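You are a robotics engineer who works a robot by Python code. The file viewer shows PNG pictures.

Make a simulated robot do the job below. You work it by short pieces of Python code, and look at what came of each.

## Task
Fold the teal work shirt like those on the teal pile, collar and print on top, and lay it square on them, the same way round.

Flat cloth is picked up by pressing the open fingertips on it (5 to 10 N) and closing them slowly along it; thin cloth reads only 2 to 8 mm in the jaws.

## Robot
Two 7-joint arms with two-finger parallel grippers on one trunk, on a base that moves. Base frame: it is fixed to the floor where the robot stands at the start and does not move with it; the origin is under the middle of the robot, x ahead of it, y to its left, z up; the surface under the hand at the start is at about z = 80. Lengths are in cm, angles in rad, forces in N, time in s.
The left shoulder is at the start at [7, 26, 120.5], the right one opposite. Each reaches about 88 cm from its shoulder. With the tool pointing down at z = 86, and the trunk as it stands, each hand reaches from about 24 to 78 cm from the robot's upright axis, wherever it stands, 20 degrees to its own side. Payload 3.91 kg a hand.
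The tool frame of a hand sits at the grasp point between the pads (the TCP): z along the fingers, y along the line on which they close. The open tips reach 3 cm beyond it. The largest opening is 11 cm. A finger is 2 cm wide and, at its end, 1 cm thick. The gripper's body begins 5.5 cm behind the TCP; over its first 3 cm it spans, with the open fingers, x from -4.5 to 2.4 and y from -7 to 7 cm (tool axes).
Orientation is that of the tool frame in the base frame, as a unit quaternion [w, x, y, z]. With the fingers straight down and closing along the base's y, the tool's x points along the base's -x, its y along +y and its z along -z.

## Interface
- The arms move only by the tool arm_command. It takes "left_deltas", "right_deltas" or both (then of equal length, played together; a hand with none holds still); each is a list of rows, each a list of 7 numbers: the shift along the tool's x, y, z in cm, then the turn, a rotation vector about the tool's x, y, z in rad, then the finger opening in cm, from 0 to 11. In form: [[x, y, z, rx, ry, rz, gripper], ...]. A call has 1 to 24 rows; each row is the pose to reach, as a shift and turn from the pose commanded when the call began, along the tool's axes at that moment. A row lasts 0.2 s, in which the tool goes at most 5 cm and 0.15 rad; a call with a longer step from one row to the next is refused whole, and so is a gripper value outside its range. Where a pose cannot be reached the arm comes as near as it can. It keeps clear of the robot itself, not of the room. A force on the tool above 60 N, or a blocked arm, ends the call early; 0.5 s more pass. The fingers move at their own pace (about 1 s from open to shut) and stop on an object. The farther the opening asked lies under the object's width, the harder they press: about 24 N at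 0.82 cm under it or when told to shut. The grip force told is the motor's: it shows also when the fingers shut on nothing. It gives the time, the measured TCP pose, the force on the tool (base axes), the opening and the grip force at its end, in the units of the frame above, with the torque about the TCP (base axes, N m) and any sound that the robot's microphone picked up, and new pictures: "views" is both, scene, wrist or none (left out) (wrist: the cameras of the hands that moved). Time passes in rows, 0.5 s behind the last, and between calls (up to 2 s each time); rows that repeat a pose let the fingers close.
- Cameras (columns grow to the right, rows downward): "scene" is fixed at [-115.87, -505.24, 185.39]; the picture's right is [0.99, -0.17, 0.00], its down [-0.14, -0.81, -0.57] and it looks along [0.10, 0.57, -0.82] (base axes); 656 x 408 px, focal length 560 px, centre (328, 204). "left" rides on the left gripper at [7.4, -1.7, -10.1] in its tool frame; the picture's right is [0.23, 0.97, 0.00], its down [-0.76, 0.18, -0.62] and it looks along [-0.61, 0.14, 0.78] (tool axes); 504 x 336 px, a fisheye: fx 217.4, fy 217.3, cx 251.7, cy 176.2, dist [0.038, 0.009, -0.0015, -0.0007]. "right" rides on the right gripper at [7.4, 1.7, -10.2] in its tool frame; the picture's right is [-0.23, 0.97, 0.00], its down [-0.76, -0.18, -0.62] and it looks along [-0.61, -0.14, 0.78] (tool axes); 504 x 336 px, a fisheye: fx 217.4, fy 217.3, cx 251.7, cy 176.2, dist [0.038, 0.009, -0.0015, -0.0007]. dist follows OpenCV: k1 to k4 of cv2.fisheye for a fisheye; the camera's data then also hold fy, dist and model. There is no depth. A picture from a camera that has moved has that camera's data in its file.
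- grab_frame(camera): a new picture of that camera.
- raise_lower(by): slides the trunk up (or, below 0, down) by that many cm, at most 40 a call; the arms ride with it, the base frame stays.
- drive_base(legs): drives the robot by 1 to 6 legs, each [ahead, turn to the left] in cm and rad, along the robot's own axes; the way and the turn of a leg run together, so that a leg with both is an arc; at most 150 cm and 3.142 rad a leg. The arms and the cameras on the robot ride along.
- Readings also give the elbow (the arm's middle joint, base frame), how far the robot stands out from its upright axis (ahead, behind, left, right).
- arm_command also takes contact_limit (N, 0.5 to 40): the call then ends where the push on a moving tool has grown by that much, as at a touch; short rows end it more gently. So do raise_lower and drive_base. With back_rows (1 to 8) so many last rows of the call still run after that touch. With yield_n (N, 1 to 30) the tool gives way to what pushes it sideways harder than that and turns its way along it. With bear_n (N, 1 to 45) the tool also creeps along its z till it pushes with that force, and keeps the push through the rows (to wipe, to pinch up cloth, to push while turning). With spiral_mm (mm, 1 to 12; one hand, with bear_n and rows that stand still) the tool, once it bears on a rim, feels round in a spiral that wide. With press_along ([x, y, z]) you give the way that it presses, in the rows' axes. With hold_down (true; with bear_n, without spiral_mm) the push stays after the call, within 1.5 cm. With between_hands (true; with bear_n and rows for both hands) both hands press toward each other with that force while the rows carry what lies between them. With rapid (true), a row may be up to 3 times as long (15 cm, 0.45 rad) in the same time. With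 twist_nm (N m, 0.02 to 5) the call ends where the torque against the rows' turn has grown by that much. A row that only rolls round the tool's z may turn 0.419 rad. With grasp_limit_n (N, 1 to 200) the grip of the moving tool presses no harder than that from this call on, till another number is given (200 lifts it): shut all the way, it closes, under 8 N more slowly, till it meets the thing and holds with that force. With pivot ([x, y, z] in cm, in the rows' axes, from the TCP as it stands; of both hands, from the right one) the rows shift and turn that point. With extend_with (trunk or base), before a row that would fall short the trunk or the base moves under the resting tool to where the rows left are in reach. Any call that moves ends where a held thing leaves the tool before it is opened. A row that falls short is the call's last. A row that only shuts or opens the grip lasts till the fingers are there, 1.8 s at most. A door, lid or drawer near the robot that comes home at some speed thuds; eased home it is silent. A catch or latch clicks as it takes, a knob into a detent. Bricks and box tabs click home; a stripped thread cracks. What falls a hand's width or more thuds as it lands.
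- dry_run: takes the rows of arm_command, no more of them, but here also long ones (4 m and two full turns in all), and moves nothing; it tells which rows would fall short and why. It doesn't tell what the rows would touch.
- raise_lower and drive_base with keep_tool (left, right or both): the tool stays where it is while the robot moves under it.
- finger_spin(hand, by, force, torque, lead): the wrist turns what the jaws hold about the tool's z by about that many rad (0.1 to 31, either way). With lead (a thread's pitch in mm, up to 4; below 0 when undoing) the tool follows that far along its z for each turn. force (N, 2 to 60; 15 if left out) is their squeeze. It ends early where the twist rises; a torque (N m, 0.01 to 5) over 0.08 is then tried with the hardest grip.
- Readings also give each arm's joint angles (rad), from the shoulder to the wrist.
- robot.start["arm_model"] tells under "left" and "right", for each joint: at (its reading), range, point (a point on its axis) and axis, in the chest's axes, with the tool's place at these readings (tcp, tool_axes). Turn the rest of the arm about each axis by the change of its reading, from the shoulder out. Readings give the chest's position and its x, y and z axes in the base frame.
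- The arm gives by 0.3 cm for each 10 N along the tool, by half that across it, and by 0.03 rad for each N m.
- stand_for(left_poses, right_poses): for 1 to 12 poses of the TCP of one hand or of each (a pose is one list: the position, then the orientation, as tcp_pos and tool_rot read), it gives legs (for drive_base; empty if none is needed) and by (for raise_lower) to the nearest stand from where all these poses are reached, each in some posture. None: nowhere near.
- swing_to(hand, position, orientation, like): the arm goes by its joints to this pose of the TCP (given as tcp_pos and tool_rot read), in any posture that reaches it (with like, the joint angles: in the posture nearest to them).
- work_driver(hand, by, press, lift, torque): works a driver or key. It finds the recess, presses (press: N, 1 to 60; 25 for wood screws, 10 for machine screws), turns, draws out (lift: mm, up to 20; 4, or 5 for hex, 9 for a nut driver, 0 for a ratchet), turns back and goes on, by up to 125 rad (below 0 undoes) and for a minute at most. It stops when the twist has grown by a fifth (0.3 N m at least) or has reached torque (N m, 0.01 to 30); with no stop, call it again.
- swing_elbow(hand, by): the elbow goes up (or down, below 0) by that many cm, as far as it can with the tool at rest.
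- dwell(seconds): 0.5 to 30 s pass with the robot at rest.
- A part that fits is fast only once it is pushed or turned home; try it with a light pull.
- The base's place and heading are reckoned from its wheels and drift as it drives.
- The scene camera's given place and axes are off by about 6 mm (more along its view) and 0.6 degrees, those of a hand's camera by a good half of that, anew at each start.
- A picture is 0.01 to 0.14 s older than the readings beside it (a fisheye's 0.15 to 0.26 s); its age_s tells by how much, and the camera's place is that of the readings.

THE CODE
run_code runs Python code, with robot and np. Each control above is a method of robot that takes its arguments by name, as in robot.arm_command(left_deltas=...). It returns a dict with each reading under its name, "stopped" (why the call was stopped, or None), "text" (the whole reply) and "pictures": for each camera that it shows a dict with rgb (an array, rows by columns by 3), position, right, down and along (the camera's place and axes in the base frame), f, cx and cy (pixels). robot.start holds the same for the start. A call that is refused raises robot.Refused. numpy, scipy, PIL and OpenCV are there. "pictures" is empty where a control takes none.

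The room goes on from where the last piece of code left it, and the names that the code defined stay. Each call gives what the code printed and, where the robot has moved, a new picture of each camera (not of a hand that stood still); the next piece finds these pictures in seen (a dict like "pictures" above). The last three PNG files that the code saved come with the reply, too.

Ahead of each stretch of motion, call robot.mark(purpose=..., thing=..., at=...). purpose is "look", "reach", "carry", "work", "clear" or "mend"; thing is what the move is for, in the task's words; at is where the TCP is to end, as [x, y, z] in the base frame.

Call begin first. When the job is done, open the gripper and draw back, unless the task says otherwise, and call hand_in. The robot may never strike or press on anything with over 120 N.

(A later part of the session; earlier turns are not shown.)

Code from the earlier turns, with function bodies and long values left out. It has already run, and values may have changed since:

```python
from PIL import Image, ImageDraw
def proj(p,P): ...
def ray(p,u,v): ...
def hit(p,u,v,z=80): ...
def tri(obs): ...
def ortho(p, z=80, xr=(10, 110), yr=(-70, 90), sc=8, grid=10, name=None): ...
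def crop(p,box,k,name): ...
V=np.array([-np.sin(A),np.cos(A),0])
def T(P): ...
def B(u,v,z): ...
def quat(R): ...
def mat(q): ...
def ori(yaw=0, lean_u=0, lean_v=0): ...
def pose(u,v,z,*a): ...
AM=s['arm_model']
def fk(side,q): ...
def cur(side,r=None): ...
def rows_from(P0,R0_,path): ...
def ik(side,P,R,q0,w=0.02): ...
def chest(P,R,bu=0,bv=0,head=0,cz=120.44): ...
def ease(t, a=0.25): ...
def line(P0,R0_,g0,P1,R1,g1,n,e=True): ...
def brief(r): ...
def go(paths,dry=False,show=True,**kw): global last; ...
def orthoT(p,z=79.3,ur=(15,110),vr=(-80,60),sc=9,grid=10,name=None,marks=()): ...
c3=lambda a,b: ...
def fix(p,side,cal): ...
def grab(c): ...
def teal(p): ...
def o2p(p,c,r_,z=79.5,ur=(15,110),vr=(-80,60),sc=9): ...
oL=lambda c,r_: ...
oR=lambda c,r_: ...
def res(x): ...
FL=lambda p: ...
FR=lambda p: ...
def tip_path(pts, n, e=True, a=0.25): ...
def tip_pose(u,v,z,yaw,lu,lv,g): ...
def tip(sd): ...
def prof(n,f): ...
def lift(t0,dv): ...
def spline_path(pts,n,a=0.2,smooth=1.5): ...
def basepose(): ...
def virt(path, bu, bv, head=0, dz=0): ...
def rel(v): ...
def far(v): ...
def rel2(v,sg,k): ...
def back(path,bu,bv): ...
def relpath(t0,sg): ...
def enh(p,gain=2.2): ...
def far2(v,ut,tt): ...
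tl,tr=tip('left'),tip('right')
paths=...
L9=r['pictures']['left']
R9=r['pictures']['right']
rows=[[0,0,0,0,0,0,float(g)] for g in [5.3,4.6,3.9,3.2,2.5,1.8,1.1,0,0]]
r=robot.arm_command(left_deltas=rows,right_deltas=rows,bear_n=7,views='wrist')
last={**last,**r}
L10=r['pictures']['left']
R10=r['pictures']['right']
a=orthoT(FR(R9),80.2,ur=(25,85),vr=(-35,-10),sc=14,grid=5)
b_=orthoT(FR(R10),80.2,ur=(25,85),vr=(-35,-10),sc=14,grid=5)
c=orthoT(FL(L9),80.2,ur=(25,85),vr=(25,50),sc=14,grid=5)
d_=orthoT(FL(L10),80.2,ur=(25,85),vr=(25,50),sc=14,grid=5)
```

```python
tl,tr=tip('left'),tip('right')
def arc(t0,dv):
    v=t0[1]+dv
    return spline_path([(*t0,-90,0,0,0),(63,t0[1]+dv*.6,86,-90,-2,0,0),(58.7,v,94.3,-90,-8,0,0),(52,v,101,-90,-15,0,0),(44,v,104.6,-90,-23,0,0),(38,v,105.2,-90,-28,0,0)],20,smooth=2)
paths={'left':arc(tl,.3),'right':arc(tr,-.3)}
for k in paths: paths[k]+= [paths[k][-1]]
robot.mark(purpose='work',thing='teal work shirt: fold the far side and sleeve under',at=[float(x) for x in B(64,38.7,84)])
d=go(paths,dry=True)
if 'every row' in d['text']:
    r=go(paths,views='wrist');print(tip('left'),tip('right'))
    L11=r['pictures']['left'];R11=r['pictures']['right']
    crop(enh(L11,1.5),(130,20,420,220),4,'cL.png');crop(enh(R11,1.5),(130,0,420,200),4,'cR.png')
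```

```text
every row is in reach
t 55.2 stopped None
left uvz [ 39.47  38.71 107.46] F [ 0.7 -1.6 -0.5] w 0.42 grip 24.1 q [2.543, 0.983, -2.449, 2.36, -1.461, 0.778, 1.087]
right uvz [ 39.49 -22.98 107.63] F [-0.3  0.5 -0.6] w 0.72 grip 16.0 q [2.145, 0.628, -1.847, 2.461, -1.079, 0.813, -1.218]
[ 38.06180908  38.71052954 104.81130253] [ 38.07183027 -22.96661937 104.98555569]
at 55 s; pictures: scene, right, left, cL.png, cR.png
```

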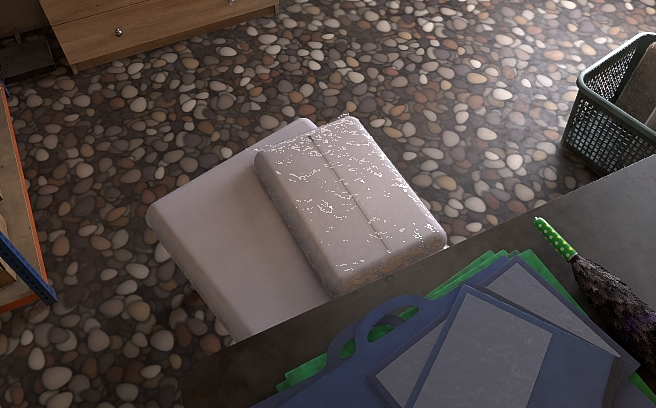

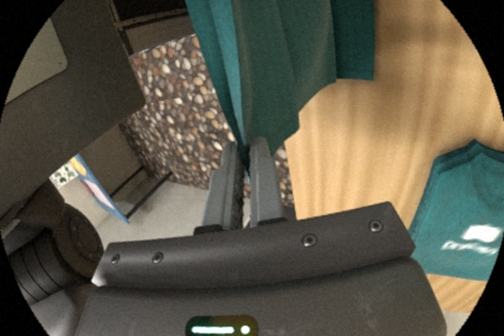

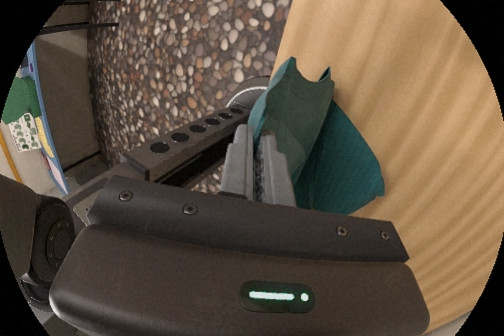

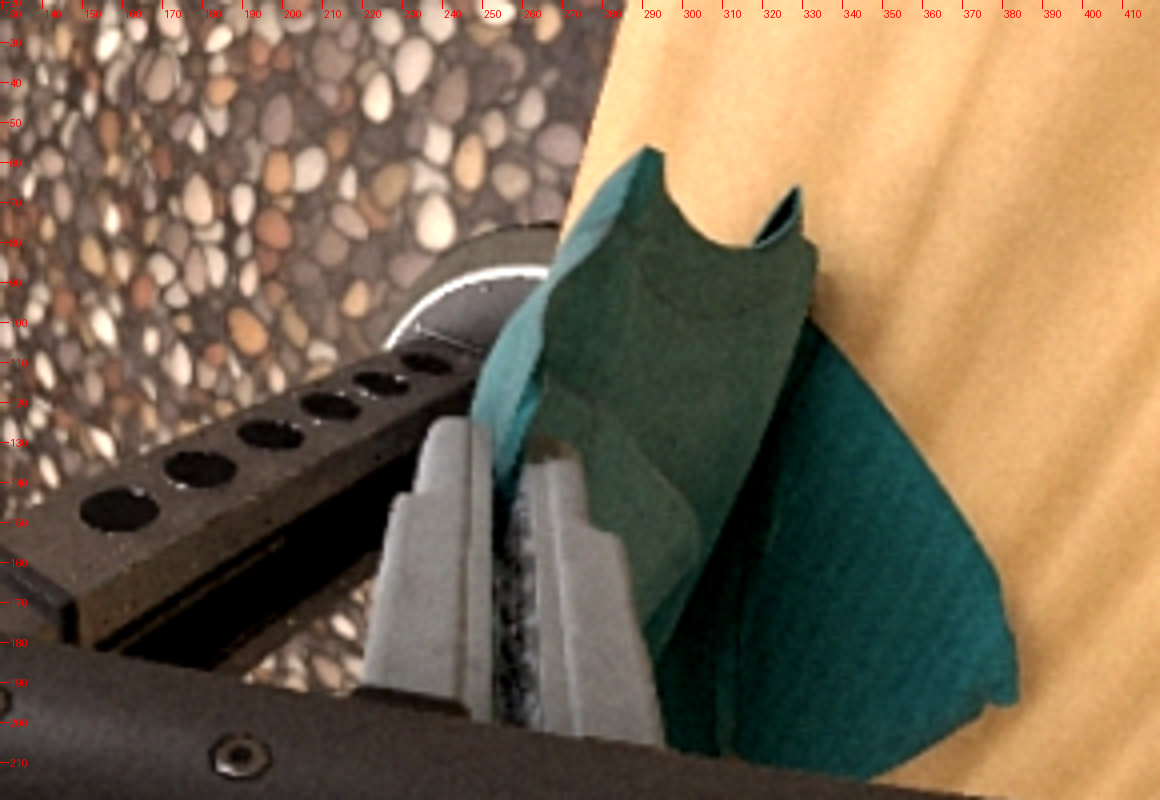

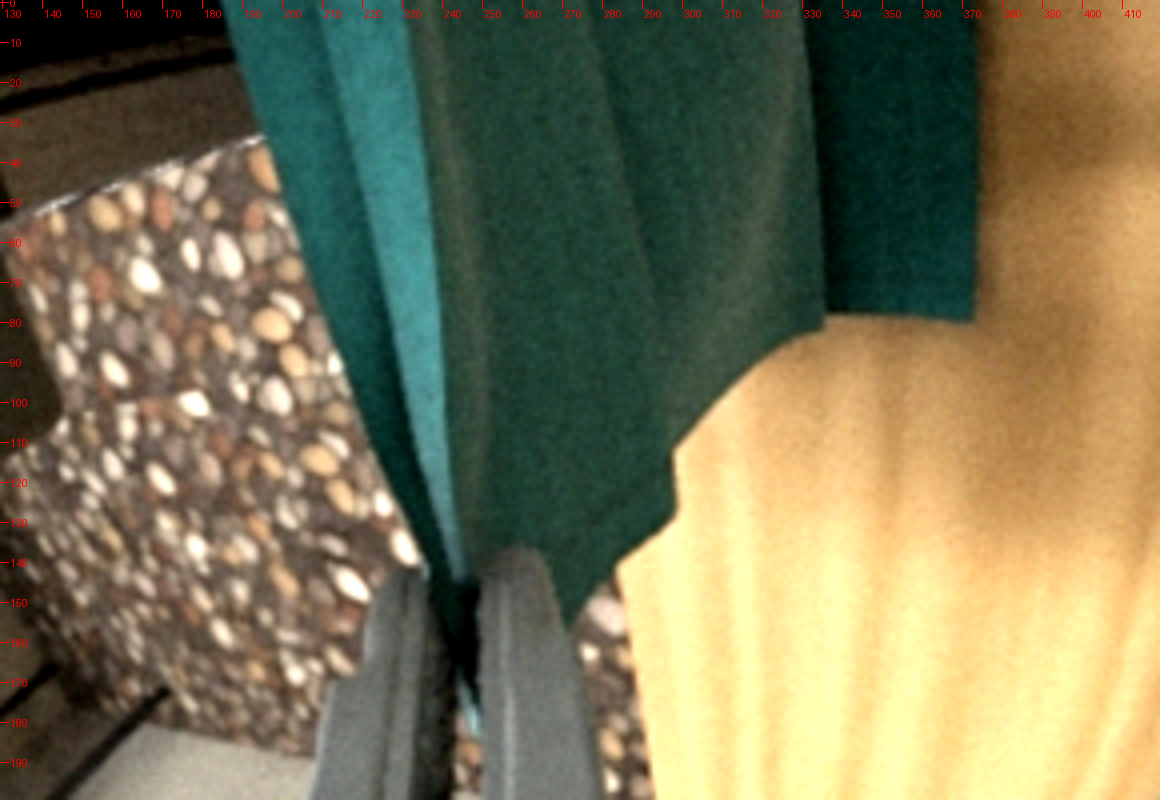

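```python
def hitv(p,u_,v_,vv):
    d=ray(p,u_,v_);o=np.array(p['position']);return o+d*(vv-o@V)/(d@V)
p=FL(L11)
for vv in (27,28.5,30): print('far sleeve tip',T(hitv(p,303,156,vv)))
print('near neck',T(hitv(p,328,66,44.7)),'far neck',T(hitv(p,291,56,44.7)))
print('near sleeve tip',T(hit(p,383,194,80.3)),'seam',T(hit(p,331,99,80.3)))
p=FR(R11);print('near flap corner',T(hit(p,372,79,80.2)),T(hit(p,374,0,80.2)),'body hem bottom',T(hit(p,335,80,80.5)),'far flap corner',T(hitv(p,298,128,-25)))
a=orthoT(FL(enh(L11,1.5)),80.3,ur=(25,70),vr=(10,50),sc=16,grid=5);b_=orthoT(FR(enh(R11,1.5)),80.2,ur=(25,70),vr=(-35,0),sc=16,grid=5)
Image.fromarray(np.hstack([np.array(x) for x in (a,b_)])).save('cmp.png')
orthoT(FR(R11),84.6,ur=(50,95),vr=(-80,-25),sc=16,grid=5,name='oR.png')
```

```text
far sleeve tip [39.5 27.  81.2]
far sleeve tip [39.7 28.5 84.1]
far sleeve tip [40. 30. 87.]
near neck [40.  44.7 98.4] far neck [ 37.8  44.7 102. ]
near sleeve tip [56.5 27.2 80.3] seam [40.  38.6 80.3]
near flap corner [ 46.  -24.9  80.2] [ 46.9 -13.3  80.2] body hem bottom [ 40.2 -25.1  80.5] far flap corner [ 39.2 -25.   97.4]
at 55 s; pictures: cmp.png, oR.png
```

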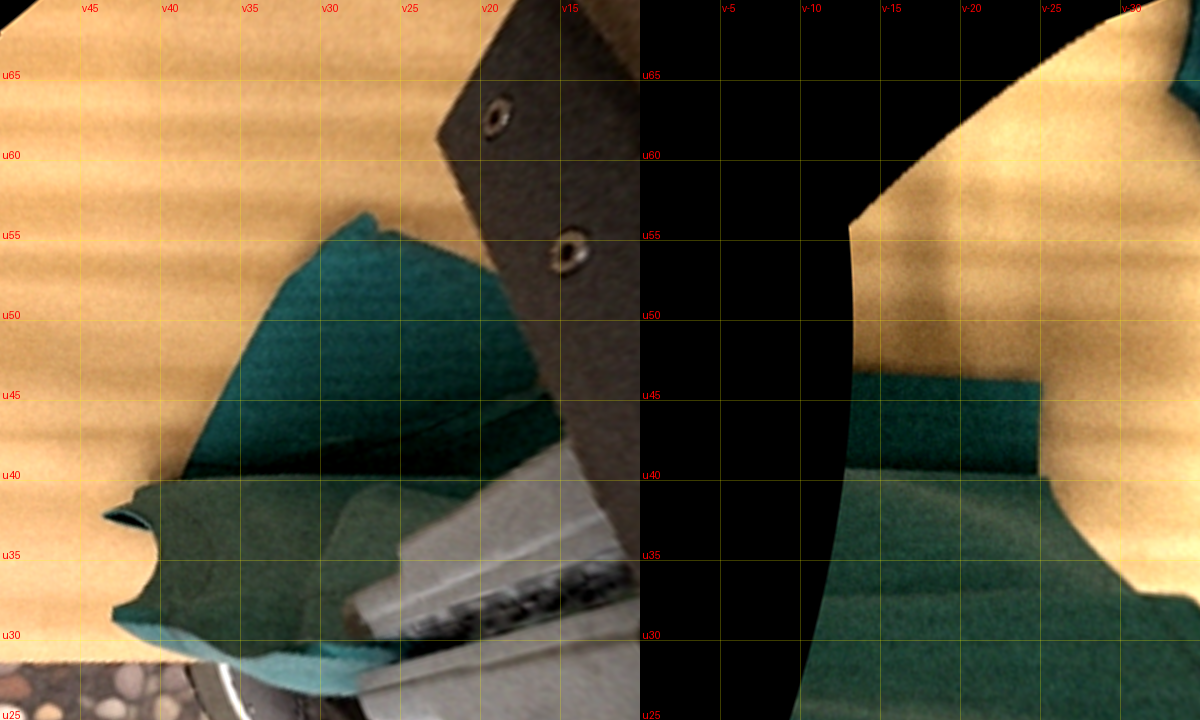

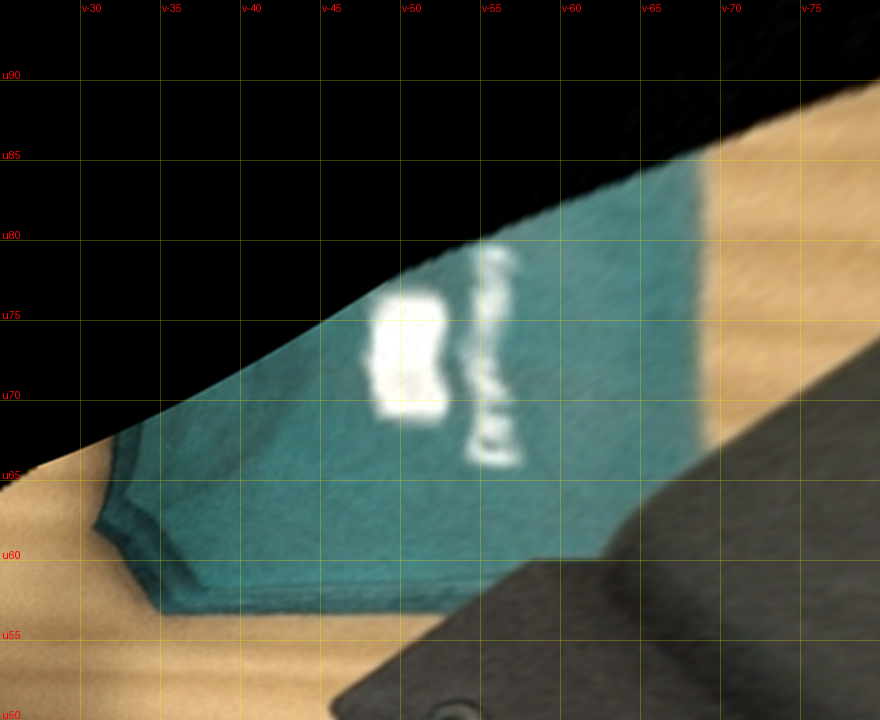

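```python
tl,tr=tip('left'),tip('right')
def lay(t0,ue):
    v=t0[1];k=ue-60.5
    return spline_path([(*t0,-90,-28,0,0),(39.8,v,102.5,-90,-24,0,0),(43,v,99,-90,-16,0,0),(49.5+k*.5,v,90,-90,-4,0,0),(55.5+k,v,84.8,-90,-14,0,0),(ue,v,82.2,-90,-28,0,0)],23,smooth=1.5,a=.15)
paths={'left':lay(tl,59.8),'right':lay(tr,61.0)}
for k in paths: paths[k]+= [paths[k][-1]]
d=go(paths,dry=True)
if 'every row' in d['text']:
    r=go(paths,views='wrist');print(tip('left'),tip('right'))
    L12=r['pictures']['left'];R12=r['pictures']['right']
    crop(enh(L12,1.5),(60,20,350,220),4,'cL.png');crop(enh(R12,1.5),(60,0,350,230),4,'cR.png')
    a=orthoT(FL(enh(L12,1.5)),80.8,ur=(25,70),vr=(10,50),sc=16,grid=5);b_=orthoT(FR(enh(R12,1.5)),80.8,ur=(25,70),vr=(-35,0),sc=16,grid=5)
    Image.fromarray(np.hstack([np.array(x) for x in (a,b_)])).save('cmp.png')
```

```text
every row is in reach
t 61.4 stopped None
left uvz [61.14 38.71 84.82] F [ 0.1 -1.4  0.3] w 0.42 grip 24.8 q [1.665, 0.536, -2.37, 1.213, -1.307, 0.625, 0.56]
right uvz [ 62.38 -22.94  84.92] F [-0.5  0.7  0.1] w 0.69 grip 14.9 q [1.642, 0.232, -2.241, 1.279, -1.229, 0.66, -2.164]
[59.72759481 38.70885335 82.17376436] [ 60.98693085 -22.94694348  82.26247863]
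at 61 s; pictures: scene, right, left, cL.png, cR.png, cmp.png
```

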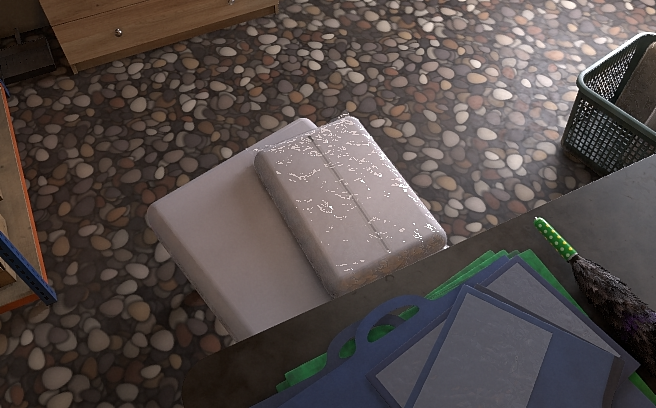

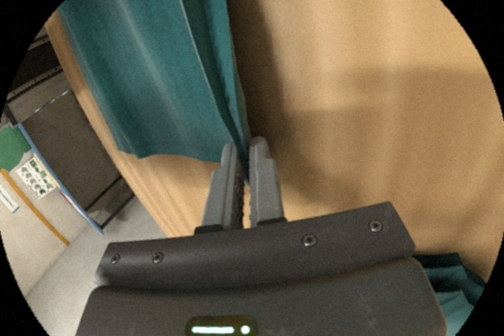

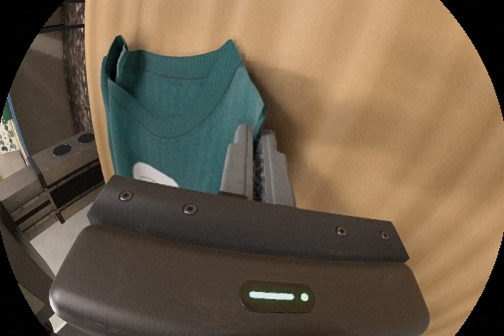

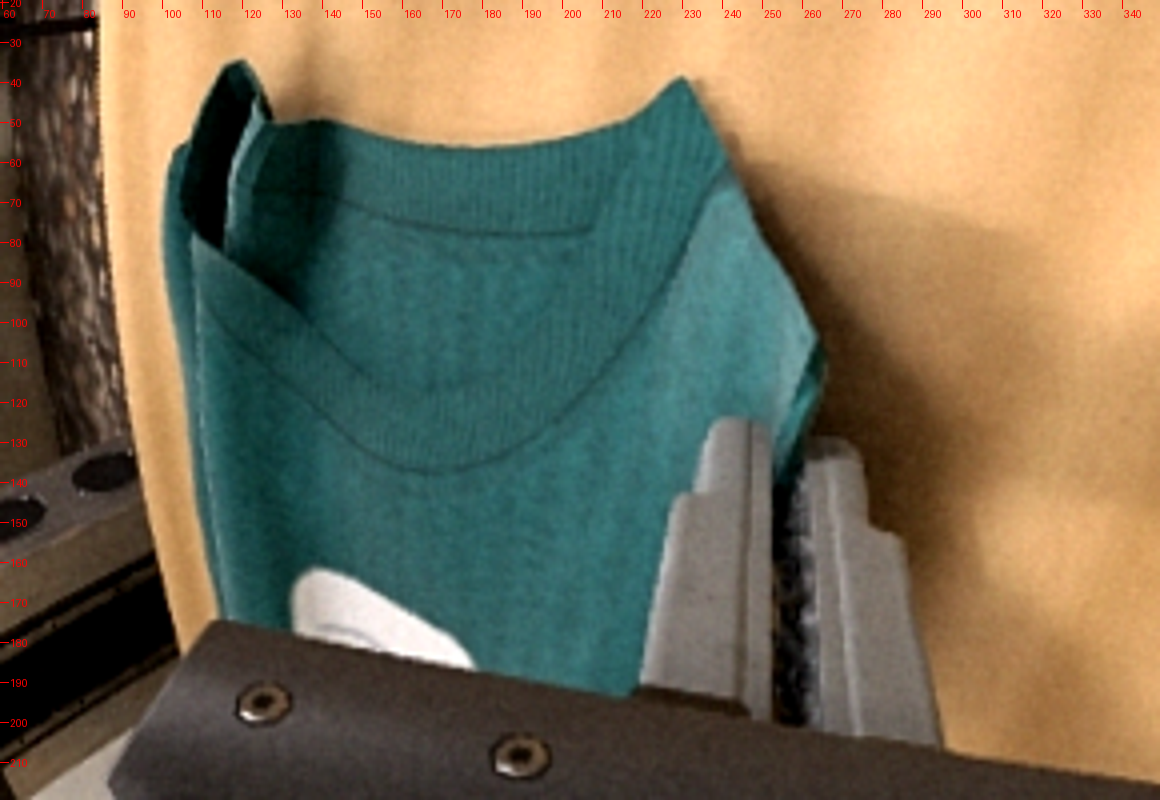

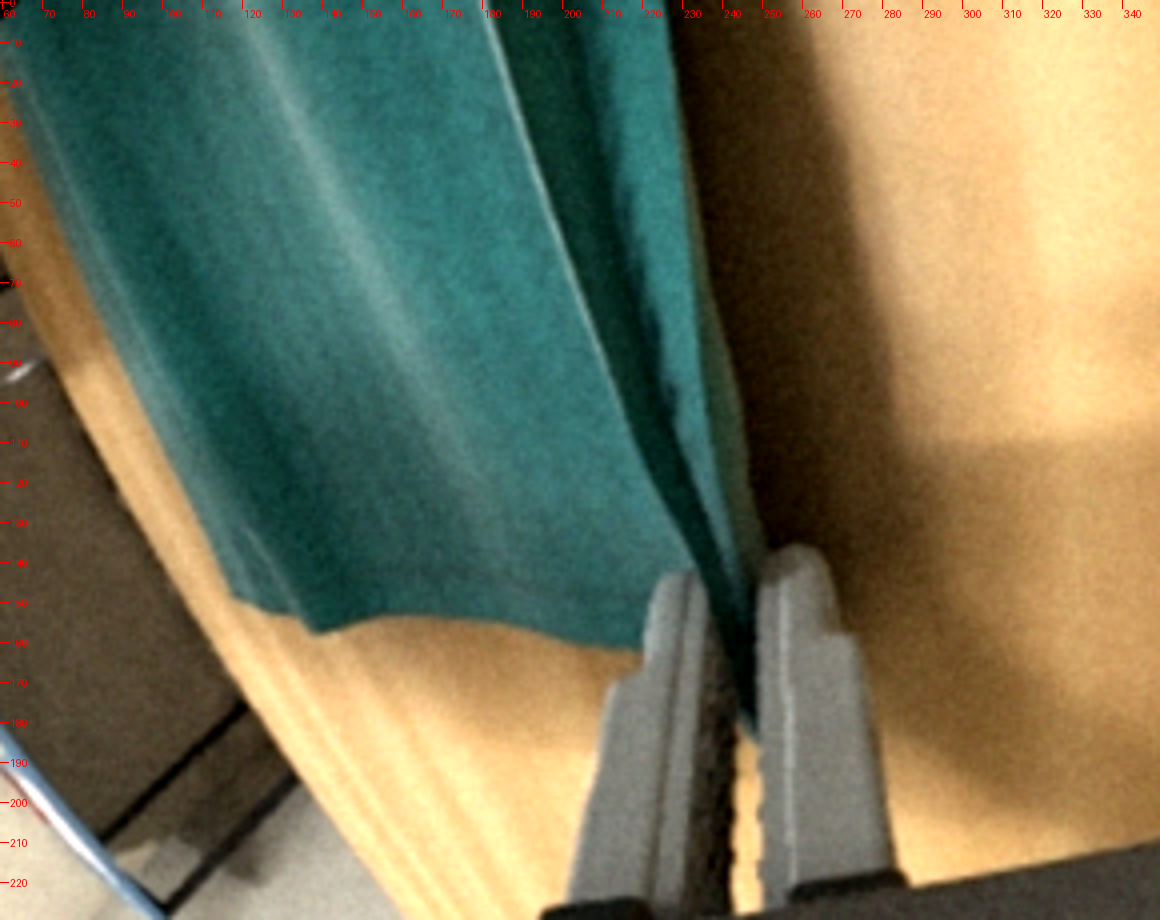

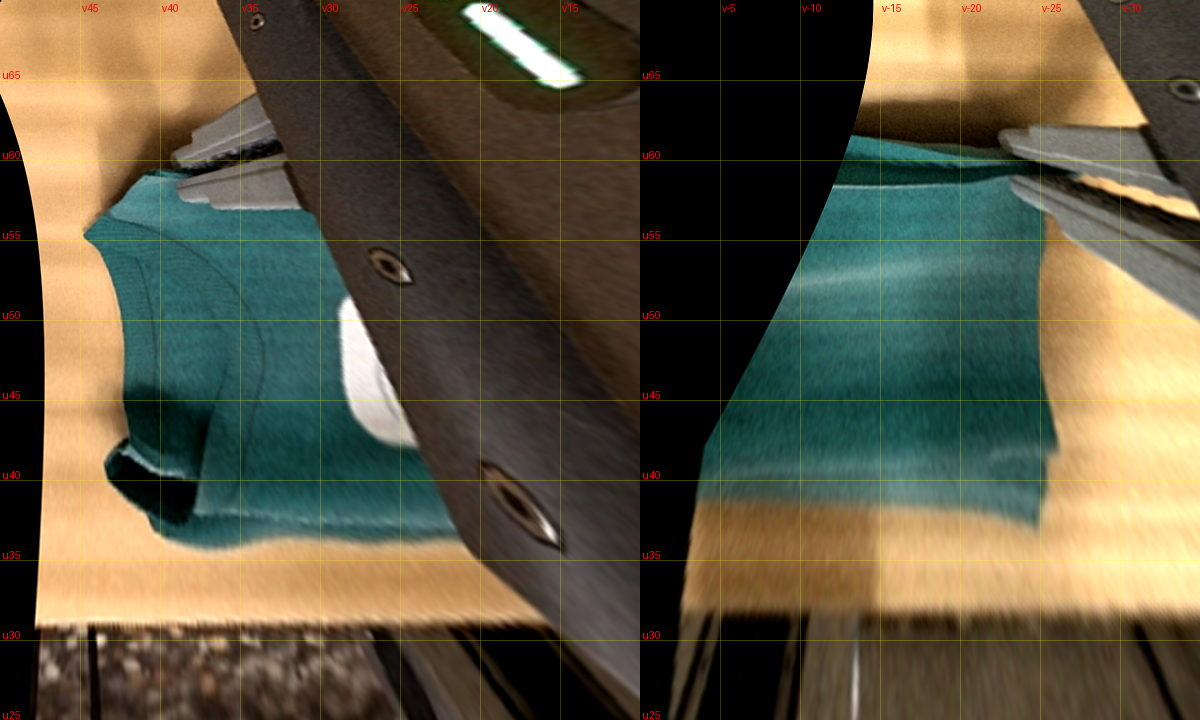

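```python
tl,tr=tip('left'),tip('right')
paths={'left':spline_path([(*tl,-90,-28,0,0),(62.6,tl[1],82.0,-90,-28,0,0)],5,smooth=0),'right':spline_path([(*tr,-90,-28,0,0),(62.8,tr[1],82.0,-90,-28,0,0)],5,smooth=0)}
for k in paths: paths[k]+= [paths[k][-1]]
def views2(r,z=80.8):
    pL=r['pictures']['left'];pR=r['pictures']['right']
    crop(enh(pL,1.5),(60,20,350,220),4,'cL.png');crop(enh(pR,1.5),(60,0,350,230),4,'cR.png')
    a=orthoT(FL(enh(pL,1.5)),z,ur=(25,70),vr=(10,50),sc=16,grid=5);b_=orthoT(FR(enh(pR,1.5)),z,ur=(25,70),vr=(-35,0),sc=16,grid=5)
    Image.fromarray(np.hstack([np.array(x) for x in (a,b_)])).save('cmp.png');return pL,pR
d=go(paths,dry=True)
if 'every row' in d['text']:
    r=go(paths,views='wrist');print(tip('left'),tip('right'));L13,R13=views2(r)
```

```text
every row is in reach
t 63.1 stopped None
left uvz [64.02 38.59 84.72] F [ 0.1 -1.1 -0.2] w 0.42 grip 23.7 q [1.632, 0.433, -2.442, 1.009, -1.325, 0.742, 0.45]
right uvz [ 64.24 -22.96  84.58] F [-0.2  0.6  0.1] w 0.68 grip 14.8 q [1.63, 0.173, -2.3, 1.143, -1.234, 0.742, -2.248]
[62.60525843 38.5909631  82.07198325] [ 62.82396367 -22.95891213  81.93376436]
at 63 s; pictures: scene, right, left, cL.png, cR.png, cmp.png
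```

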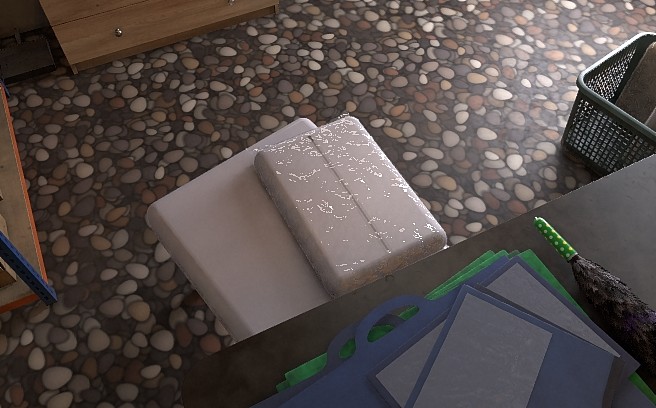

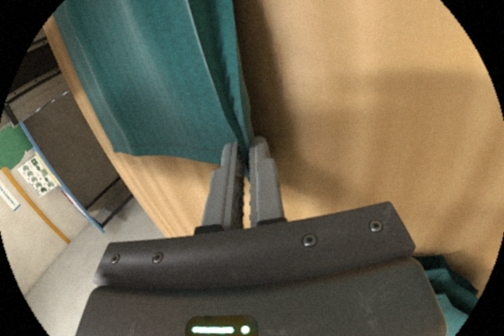

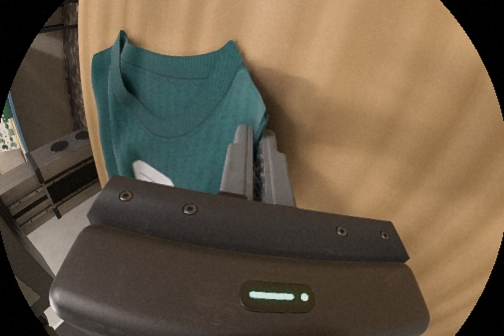

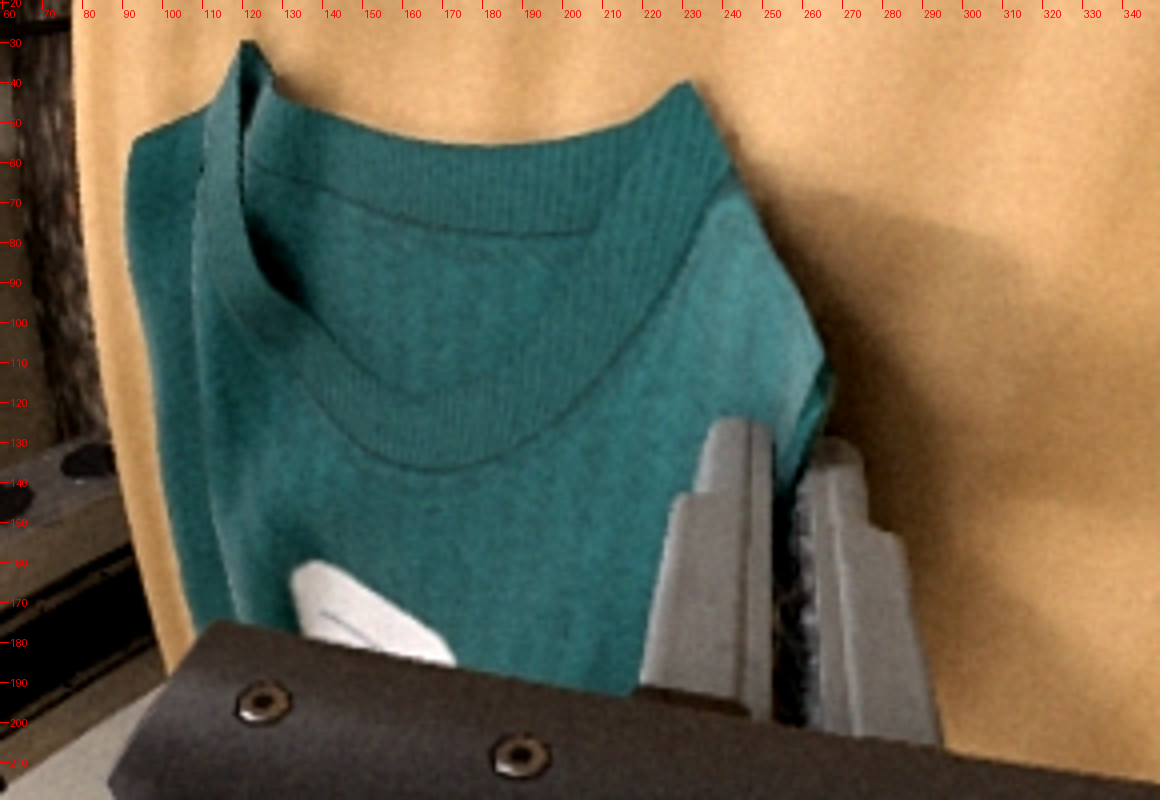

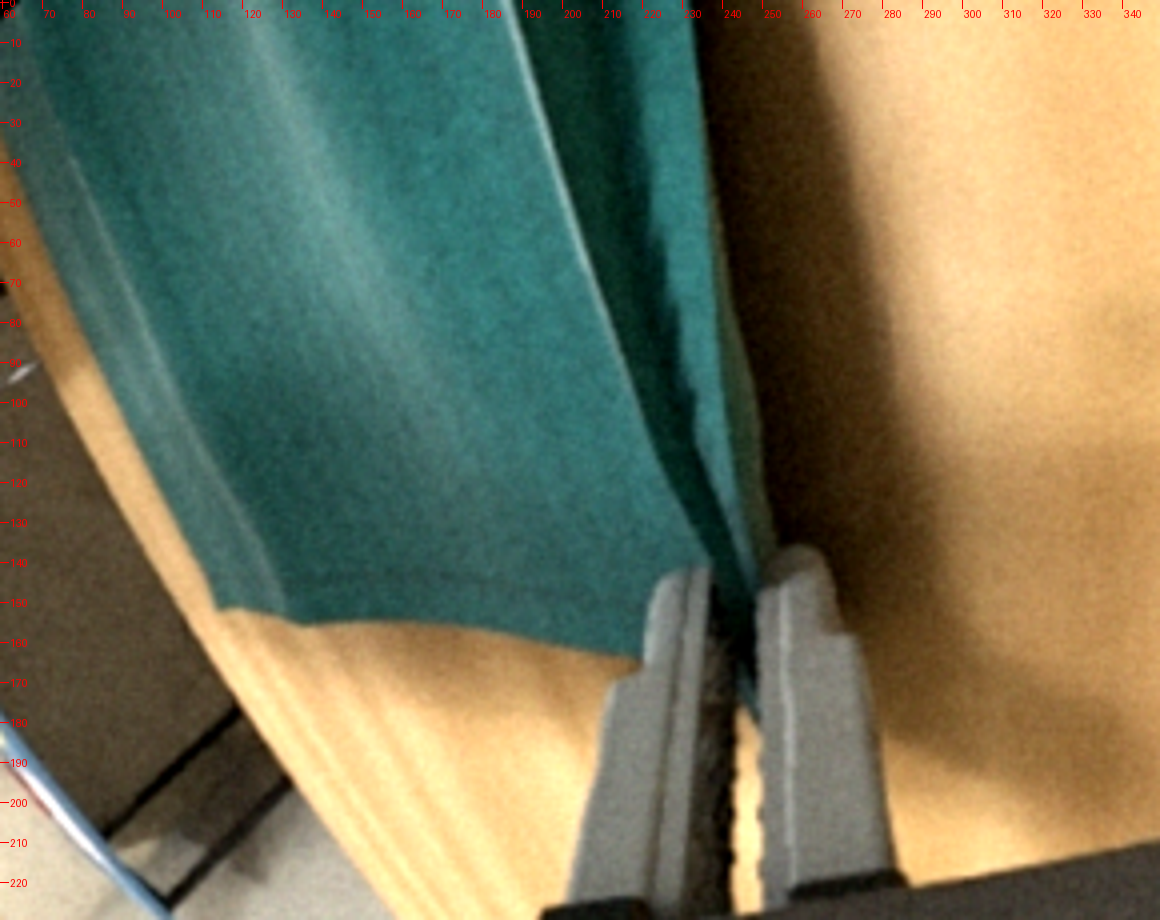

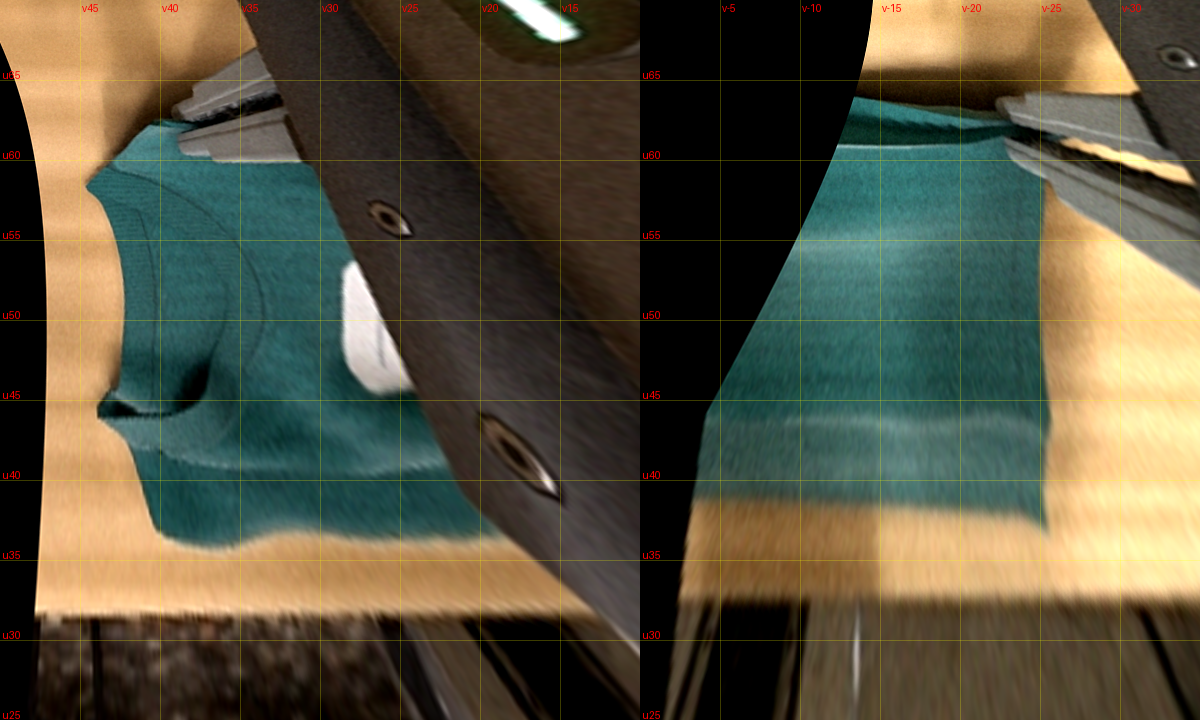

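```python
tl,tr=tip('left'),tip('right')
paths={'left':spline_path([(*tl,-90,-28,0,0),(64.1,38.65,81.9,-90,-27,0,0)],4,smooth=0),'right':spline_path([(*tr,-90,-28,0,0),(64.1,-22.95,81.8,-90,-27,0,0)],4,smooth=0)}
for k in paths: paths[k]+= [paths[k][-1]]
d=go(paths,dry=True)
if 'every row' in d['text']:
    r=go(paths,views='wrist');print(tip('left'),tip('right'));L14,R14=views2(r)
```

```text
every row is in reach
t 64.6 stopped None
left uvz [65.5  38.72 84.58] F [ 0.3 -1.5  0.1] w 0.42 grip 24.0 q [1.616, 0.393, -2.478, 0.922, -1.314, 0.784, 0.407]
right uvz [ 65.54 -22.97  84.51] F [-0.4  0.3  0.3] w 0.68 grip 15.2 q [1.625, 0.141, -2.334, 1.07, -1.229, 0.78, -2.285]
[64.14857369 38.72089781 81.90209381] [ 64.16164555 -22.94878913  81.84445643]
at 65 s; pictures: scene, right, left, cL.png, cR.png, cmp.png
```

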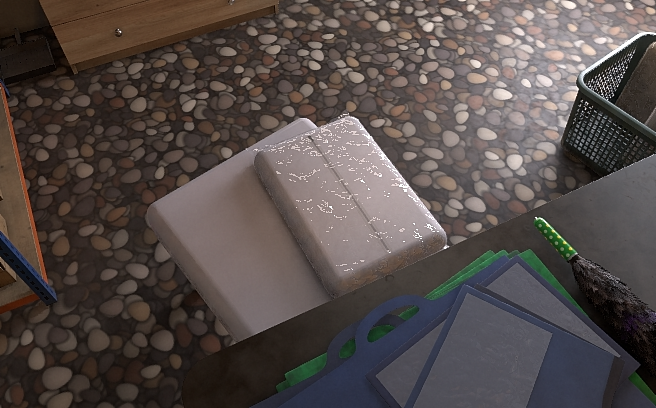

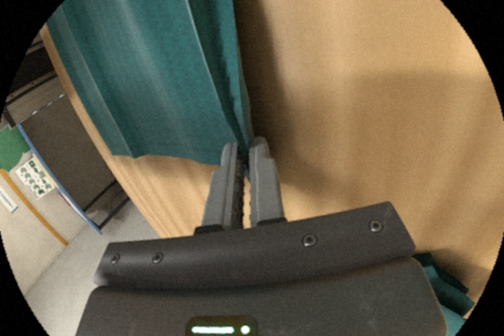

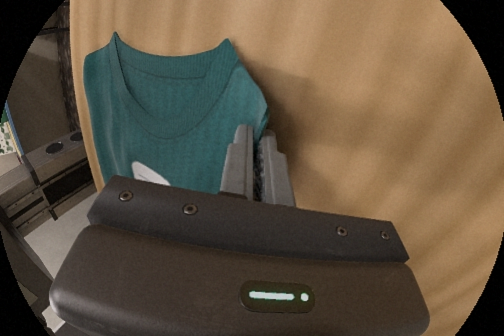

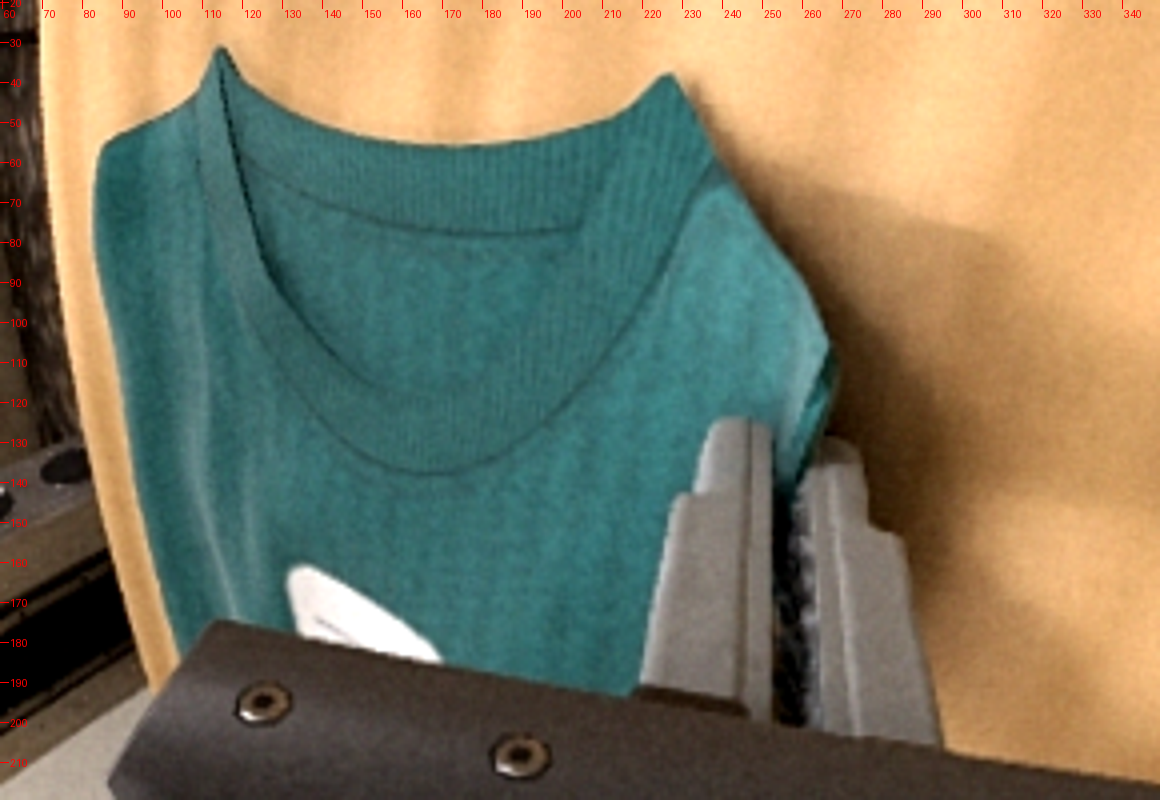

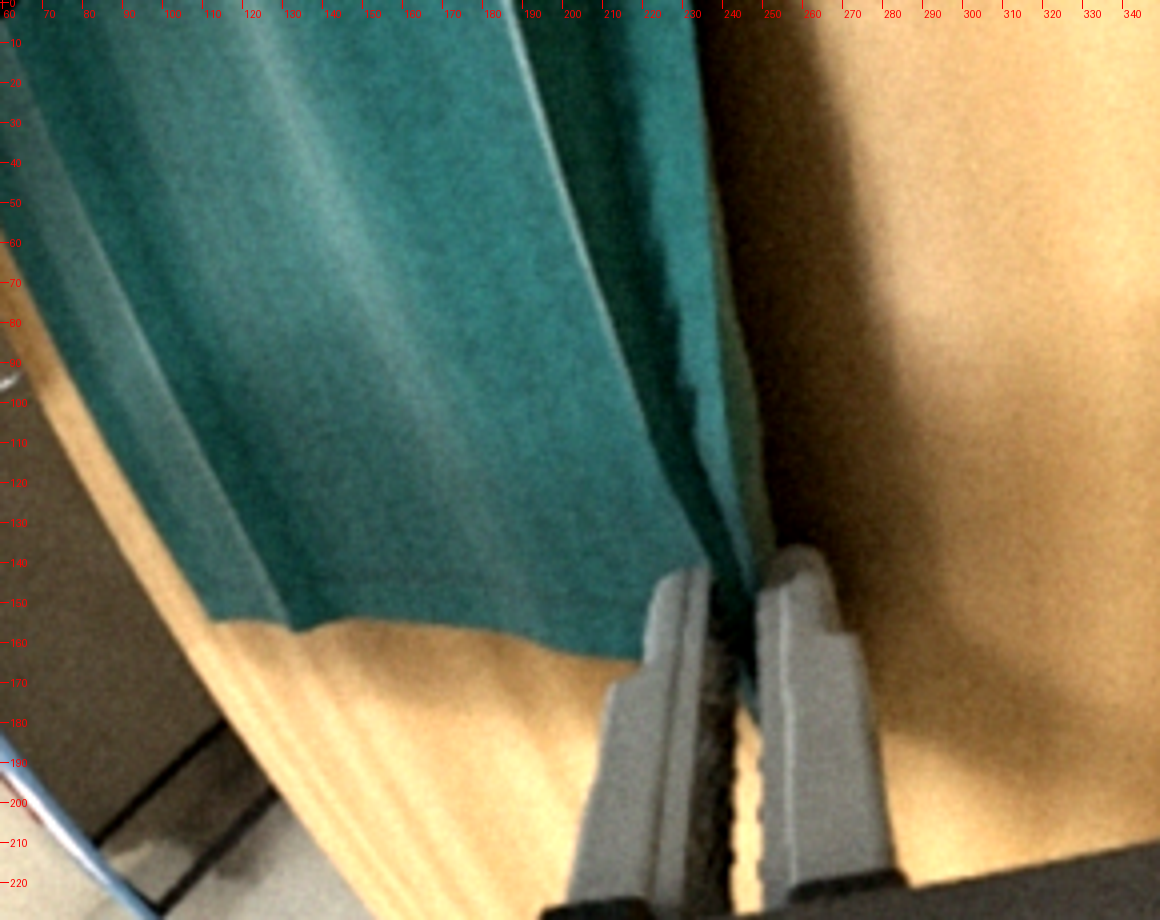

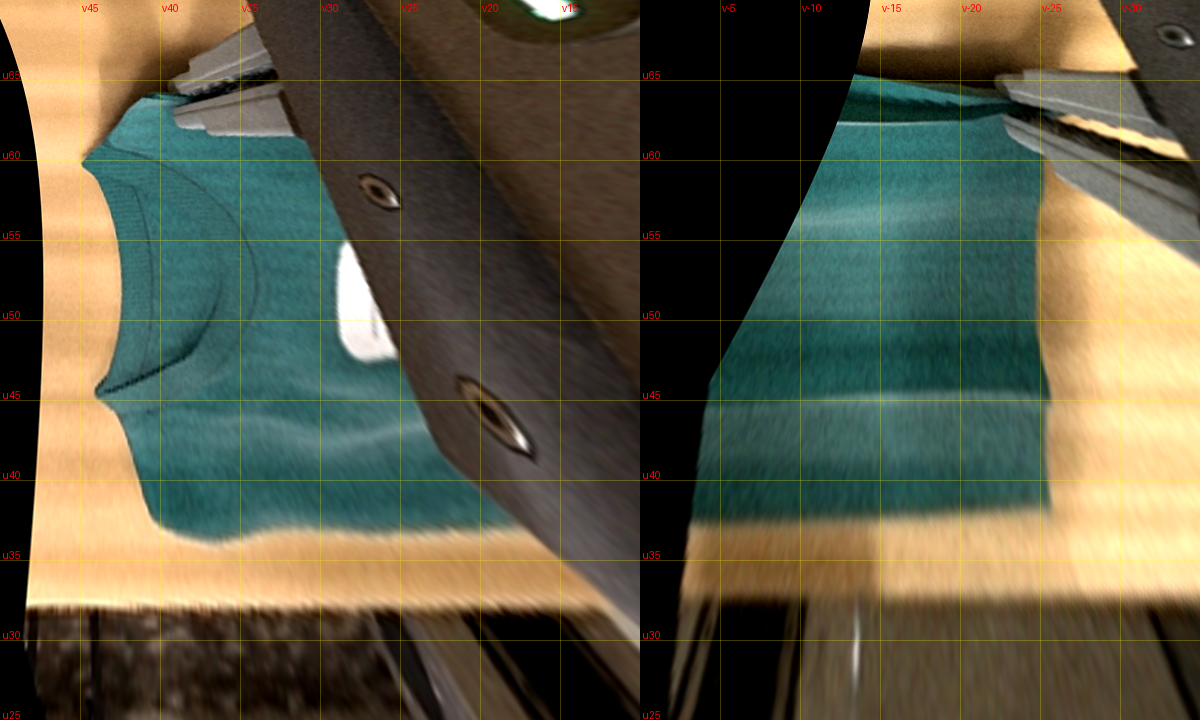

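```python
import time
def prep(side):
    m=AM[side];ax=np.array(m['axis'],float);ax/=np.linalg.norm(ax,axis=1)[:,None]
    K=[np.array([[0,-a[2],a[1]],[a[2],0,-a[0]],[-a[1],a[0],0]]) for a in ax]
    return dict(ax=ax,K=K,K2=[k@k for k in K],p=np.array(m['point'],float),at=np.array(m['at']),tcp=np.array(m['tcp']),Rt=np.array(m['tool_axes']).T,lo=np.array(m['range'])[:,0],hi=np.array(m['range'])[:,1])
MM={k:prep(k) for k in('left','right')};I3=np.eye(3)
def fkj(side,q):
    m=MM[side];R=I3;t=np.zeros(3);pts=np.zeros((7,3));axs=np.zeros((7,3));d=q-m['at']
    for i in range(7):
        p=m['p'][i];pts[i]=R@p+t;axs[i]=R@m['ax'][i]
        Ri=I3+np.sin(d[i])*m['K'][i]+(1-np.cos(d[i]))*m['K2'][i];t=R@(p-Ri@p)+t;R=R@Ri
    P=R@m['tcp']+t
    return P,R@m['Rt'],pts,np.vstack([np.cross(axs,P-pts).T,30*axs.T])
def ik2(side,P,R,q,it=40):
    m=MM[side];q=q.copy()
    for k in range(it):
        p,r_,pts,J=fkj(side,q);E=R@r_.T
        e=np.r_[P-p,15*np.array([E[2,1]-E[1,2],E[0,2]-E[2,0],E[1,0]-E[0,1]])]
        Ji=J.T@np.linalg.inv(J@J.T+2*np.eye(6))
        g=np.exp(-(q-m['lo'])/.2)-np.exp(-(m['hi']-q)/.2)
        dq=Ji@e+(np.eye(7)-np.linalg.pinv(J)@J)@g*(.25 if k<it-6 else 0)
        dq*=min(1,.3/max(1e-9,np.abs(dq).max()));q=np.clip(q+dq,m['lo'],m['hi'])
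    return q,np.linalg.norm(e),np.min(np.minimum(q-m['lo'],m['hi']-q))
Q0={'left':np.array([1.9,.3,-2.1,1.5,-1,.3,0]),'right':np.array([1.9,.3,-2.1,1.5,-1,.3,0])}
def score(side,tps,bu,bv,head,cz):
    q=Q0[side].copy();w=9
    for tp in tps:
        P,R,_=tip_pose(*tp,0);P,R=chest(P,R,bu,bv,np.radians(head),cz)
        if w==9:
            _,r0,_,_=fkj(side,q);a=np.arctan2(R[1,0],R[0,0])-np.arctan2(r0[1,0],r0[0,0]);q[6]=np.clip(-((a+np.pi)%(2*np.pi)-np.pi),-2.8,2.8)
        q,e,mg=ik2(side,P,R,q,25);w=min(w,mg-e*.1)
    return w
t0=time.time();out=[]
for far_side,yf,yn in (('right',-180,0),('left',-180,0),('left',0,0),('right',-180,-180)):
    near_side='left' if far_side=='right' else 'right'
    best=[]
    for head in (-30,-15,0,15,30):
        for bv in (-44,-51,-58,-65,-72):
            for cz in (120,130):
                bu=24
                pa=lambda u,y:[(u,-35,113.5,y,0,10),(u,-67,87,y,0,25)]
                a=score(far_side,pa(82.6,yf),bu,bv,head,cz)
                if a<-.1: continue
                b_=score(near_side,pa(62.2,yn),bu,bv,head,cz);best.append((round(min(a,b_),2),round(a,2),round(b_,2),head,bv,cz))
    print(far_side,yf,yn,[tuple(float(y) for y in x) for x in sorted(best,reverse=True)[:5]],time.time()-t0)
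```

```text
right -180 0 [(-2.56, 0.06, -2.56, 15.0, -58.0, 120.0), (-2.67, 0.02, -2.67, 30.0, -72.0, 130.0), (-2.81, 0.25, -2.81, 30.0, -65.0, 120.0), (-3.04, 0.12, -3.04, 15.0, -58.0, 130.0), (-3.27, 0.09, -3.27, 0.0, -44.0, 120.0)] 0.6316521167755127
left -180 0 [(-1.9, -0.01, -1.9, -30.0, -51.0, 120.0), (-2.89, 0.03, -2.89, -15.0, -65.0, 120.0), (-2.93, 0.1, -2.93, -15.0, -65.0, 130.0), (-2.96, -0.02, -2.96, -30.0, -58.0, 130.0), (-3.91, 0.04, -3.91, -15.0, -72.0, 130.0)] 1.1261835098266602
left 0 0 [(-1.9, -0.01, -1.9, -30.0, -51.0, 120.0), (-2.96, -0.02, -2.96, -30.0, -58.0, 130.0)] 1.5560948848724365
right -180 -180 [(-2.15, 0.02, -2.15, 30.0, -72.0, 130.0), (-2.54, 0.06, -2.54, 15.0, -58.0, 120.0), (-2.78, 0.25, -2.78, 30.0, -65.0, 120.0), (-2.87, 0.12, -2.87, 15.0, -58.0, 130.0), (-3.09, 0.35, -3.09, 30.0, -65.0, 130.0)] 2.1149556636810303
at 65 s; pictures: none, as the robot has not moved
```

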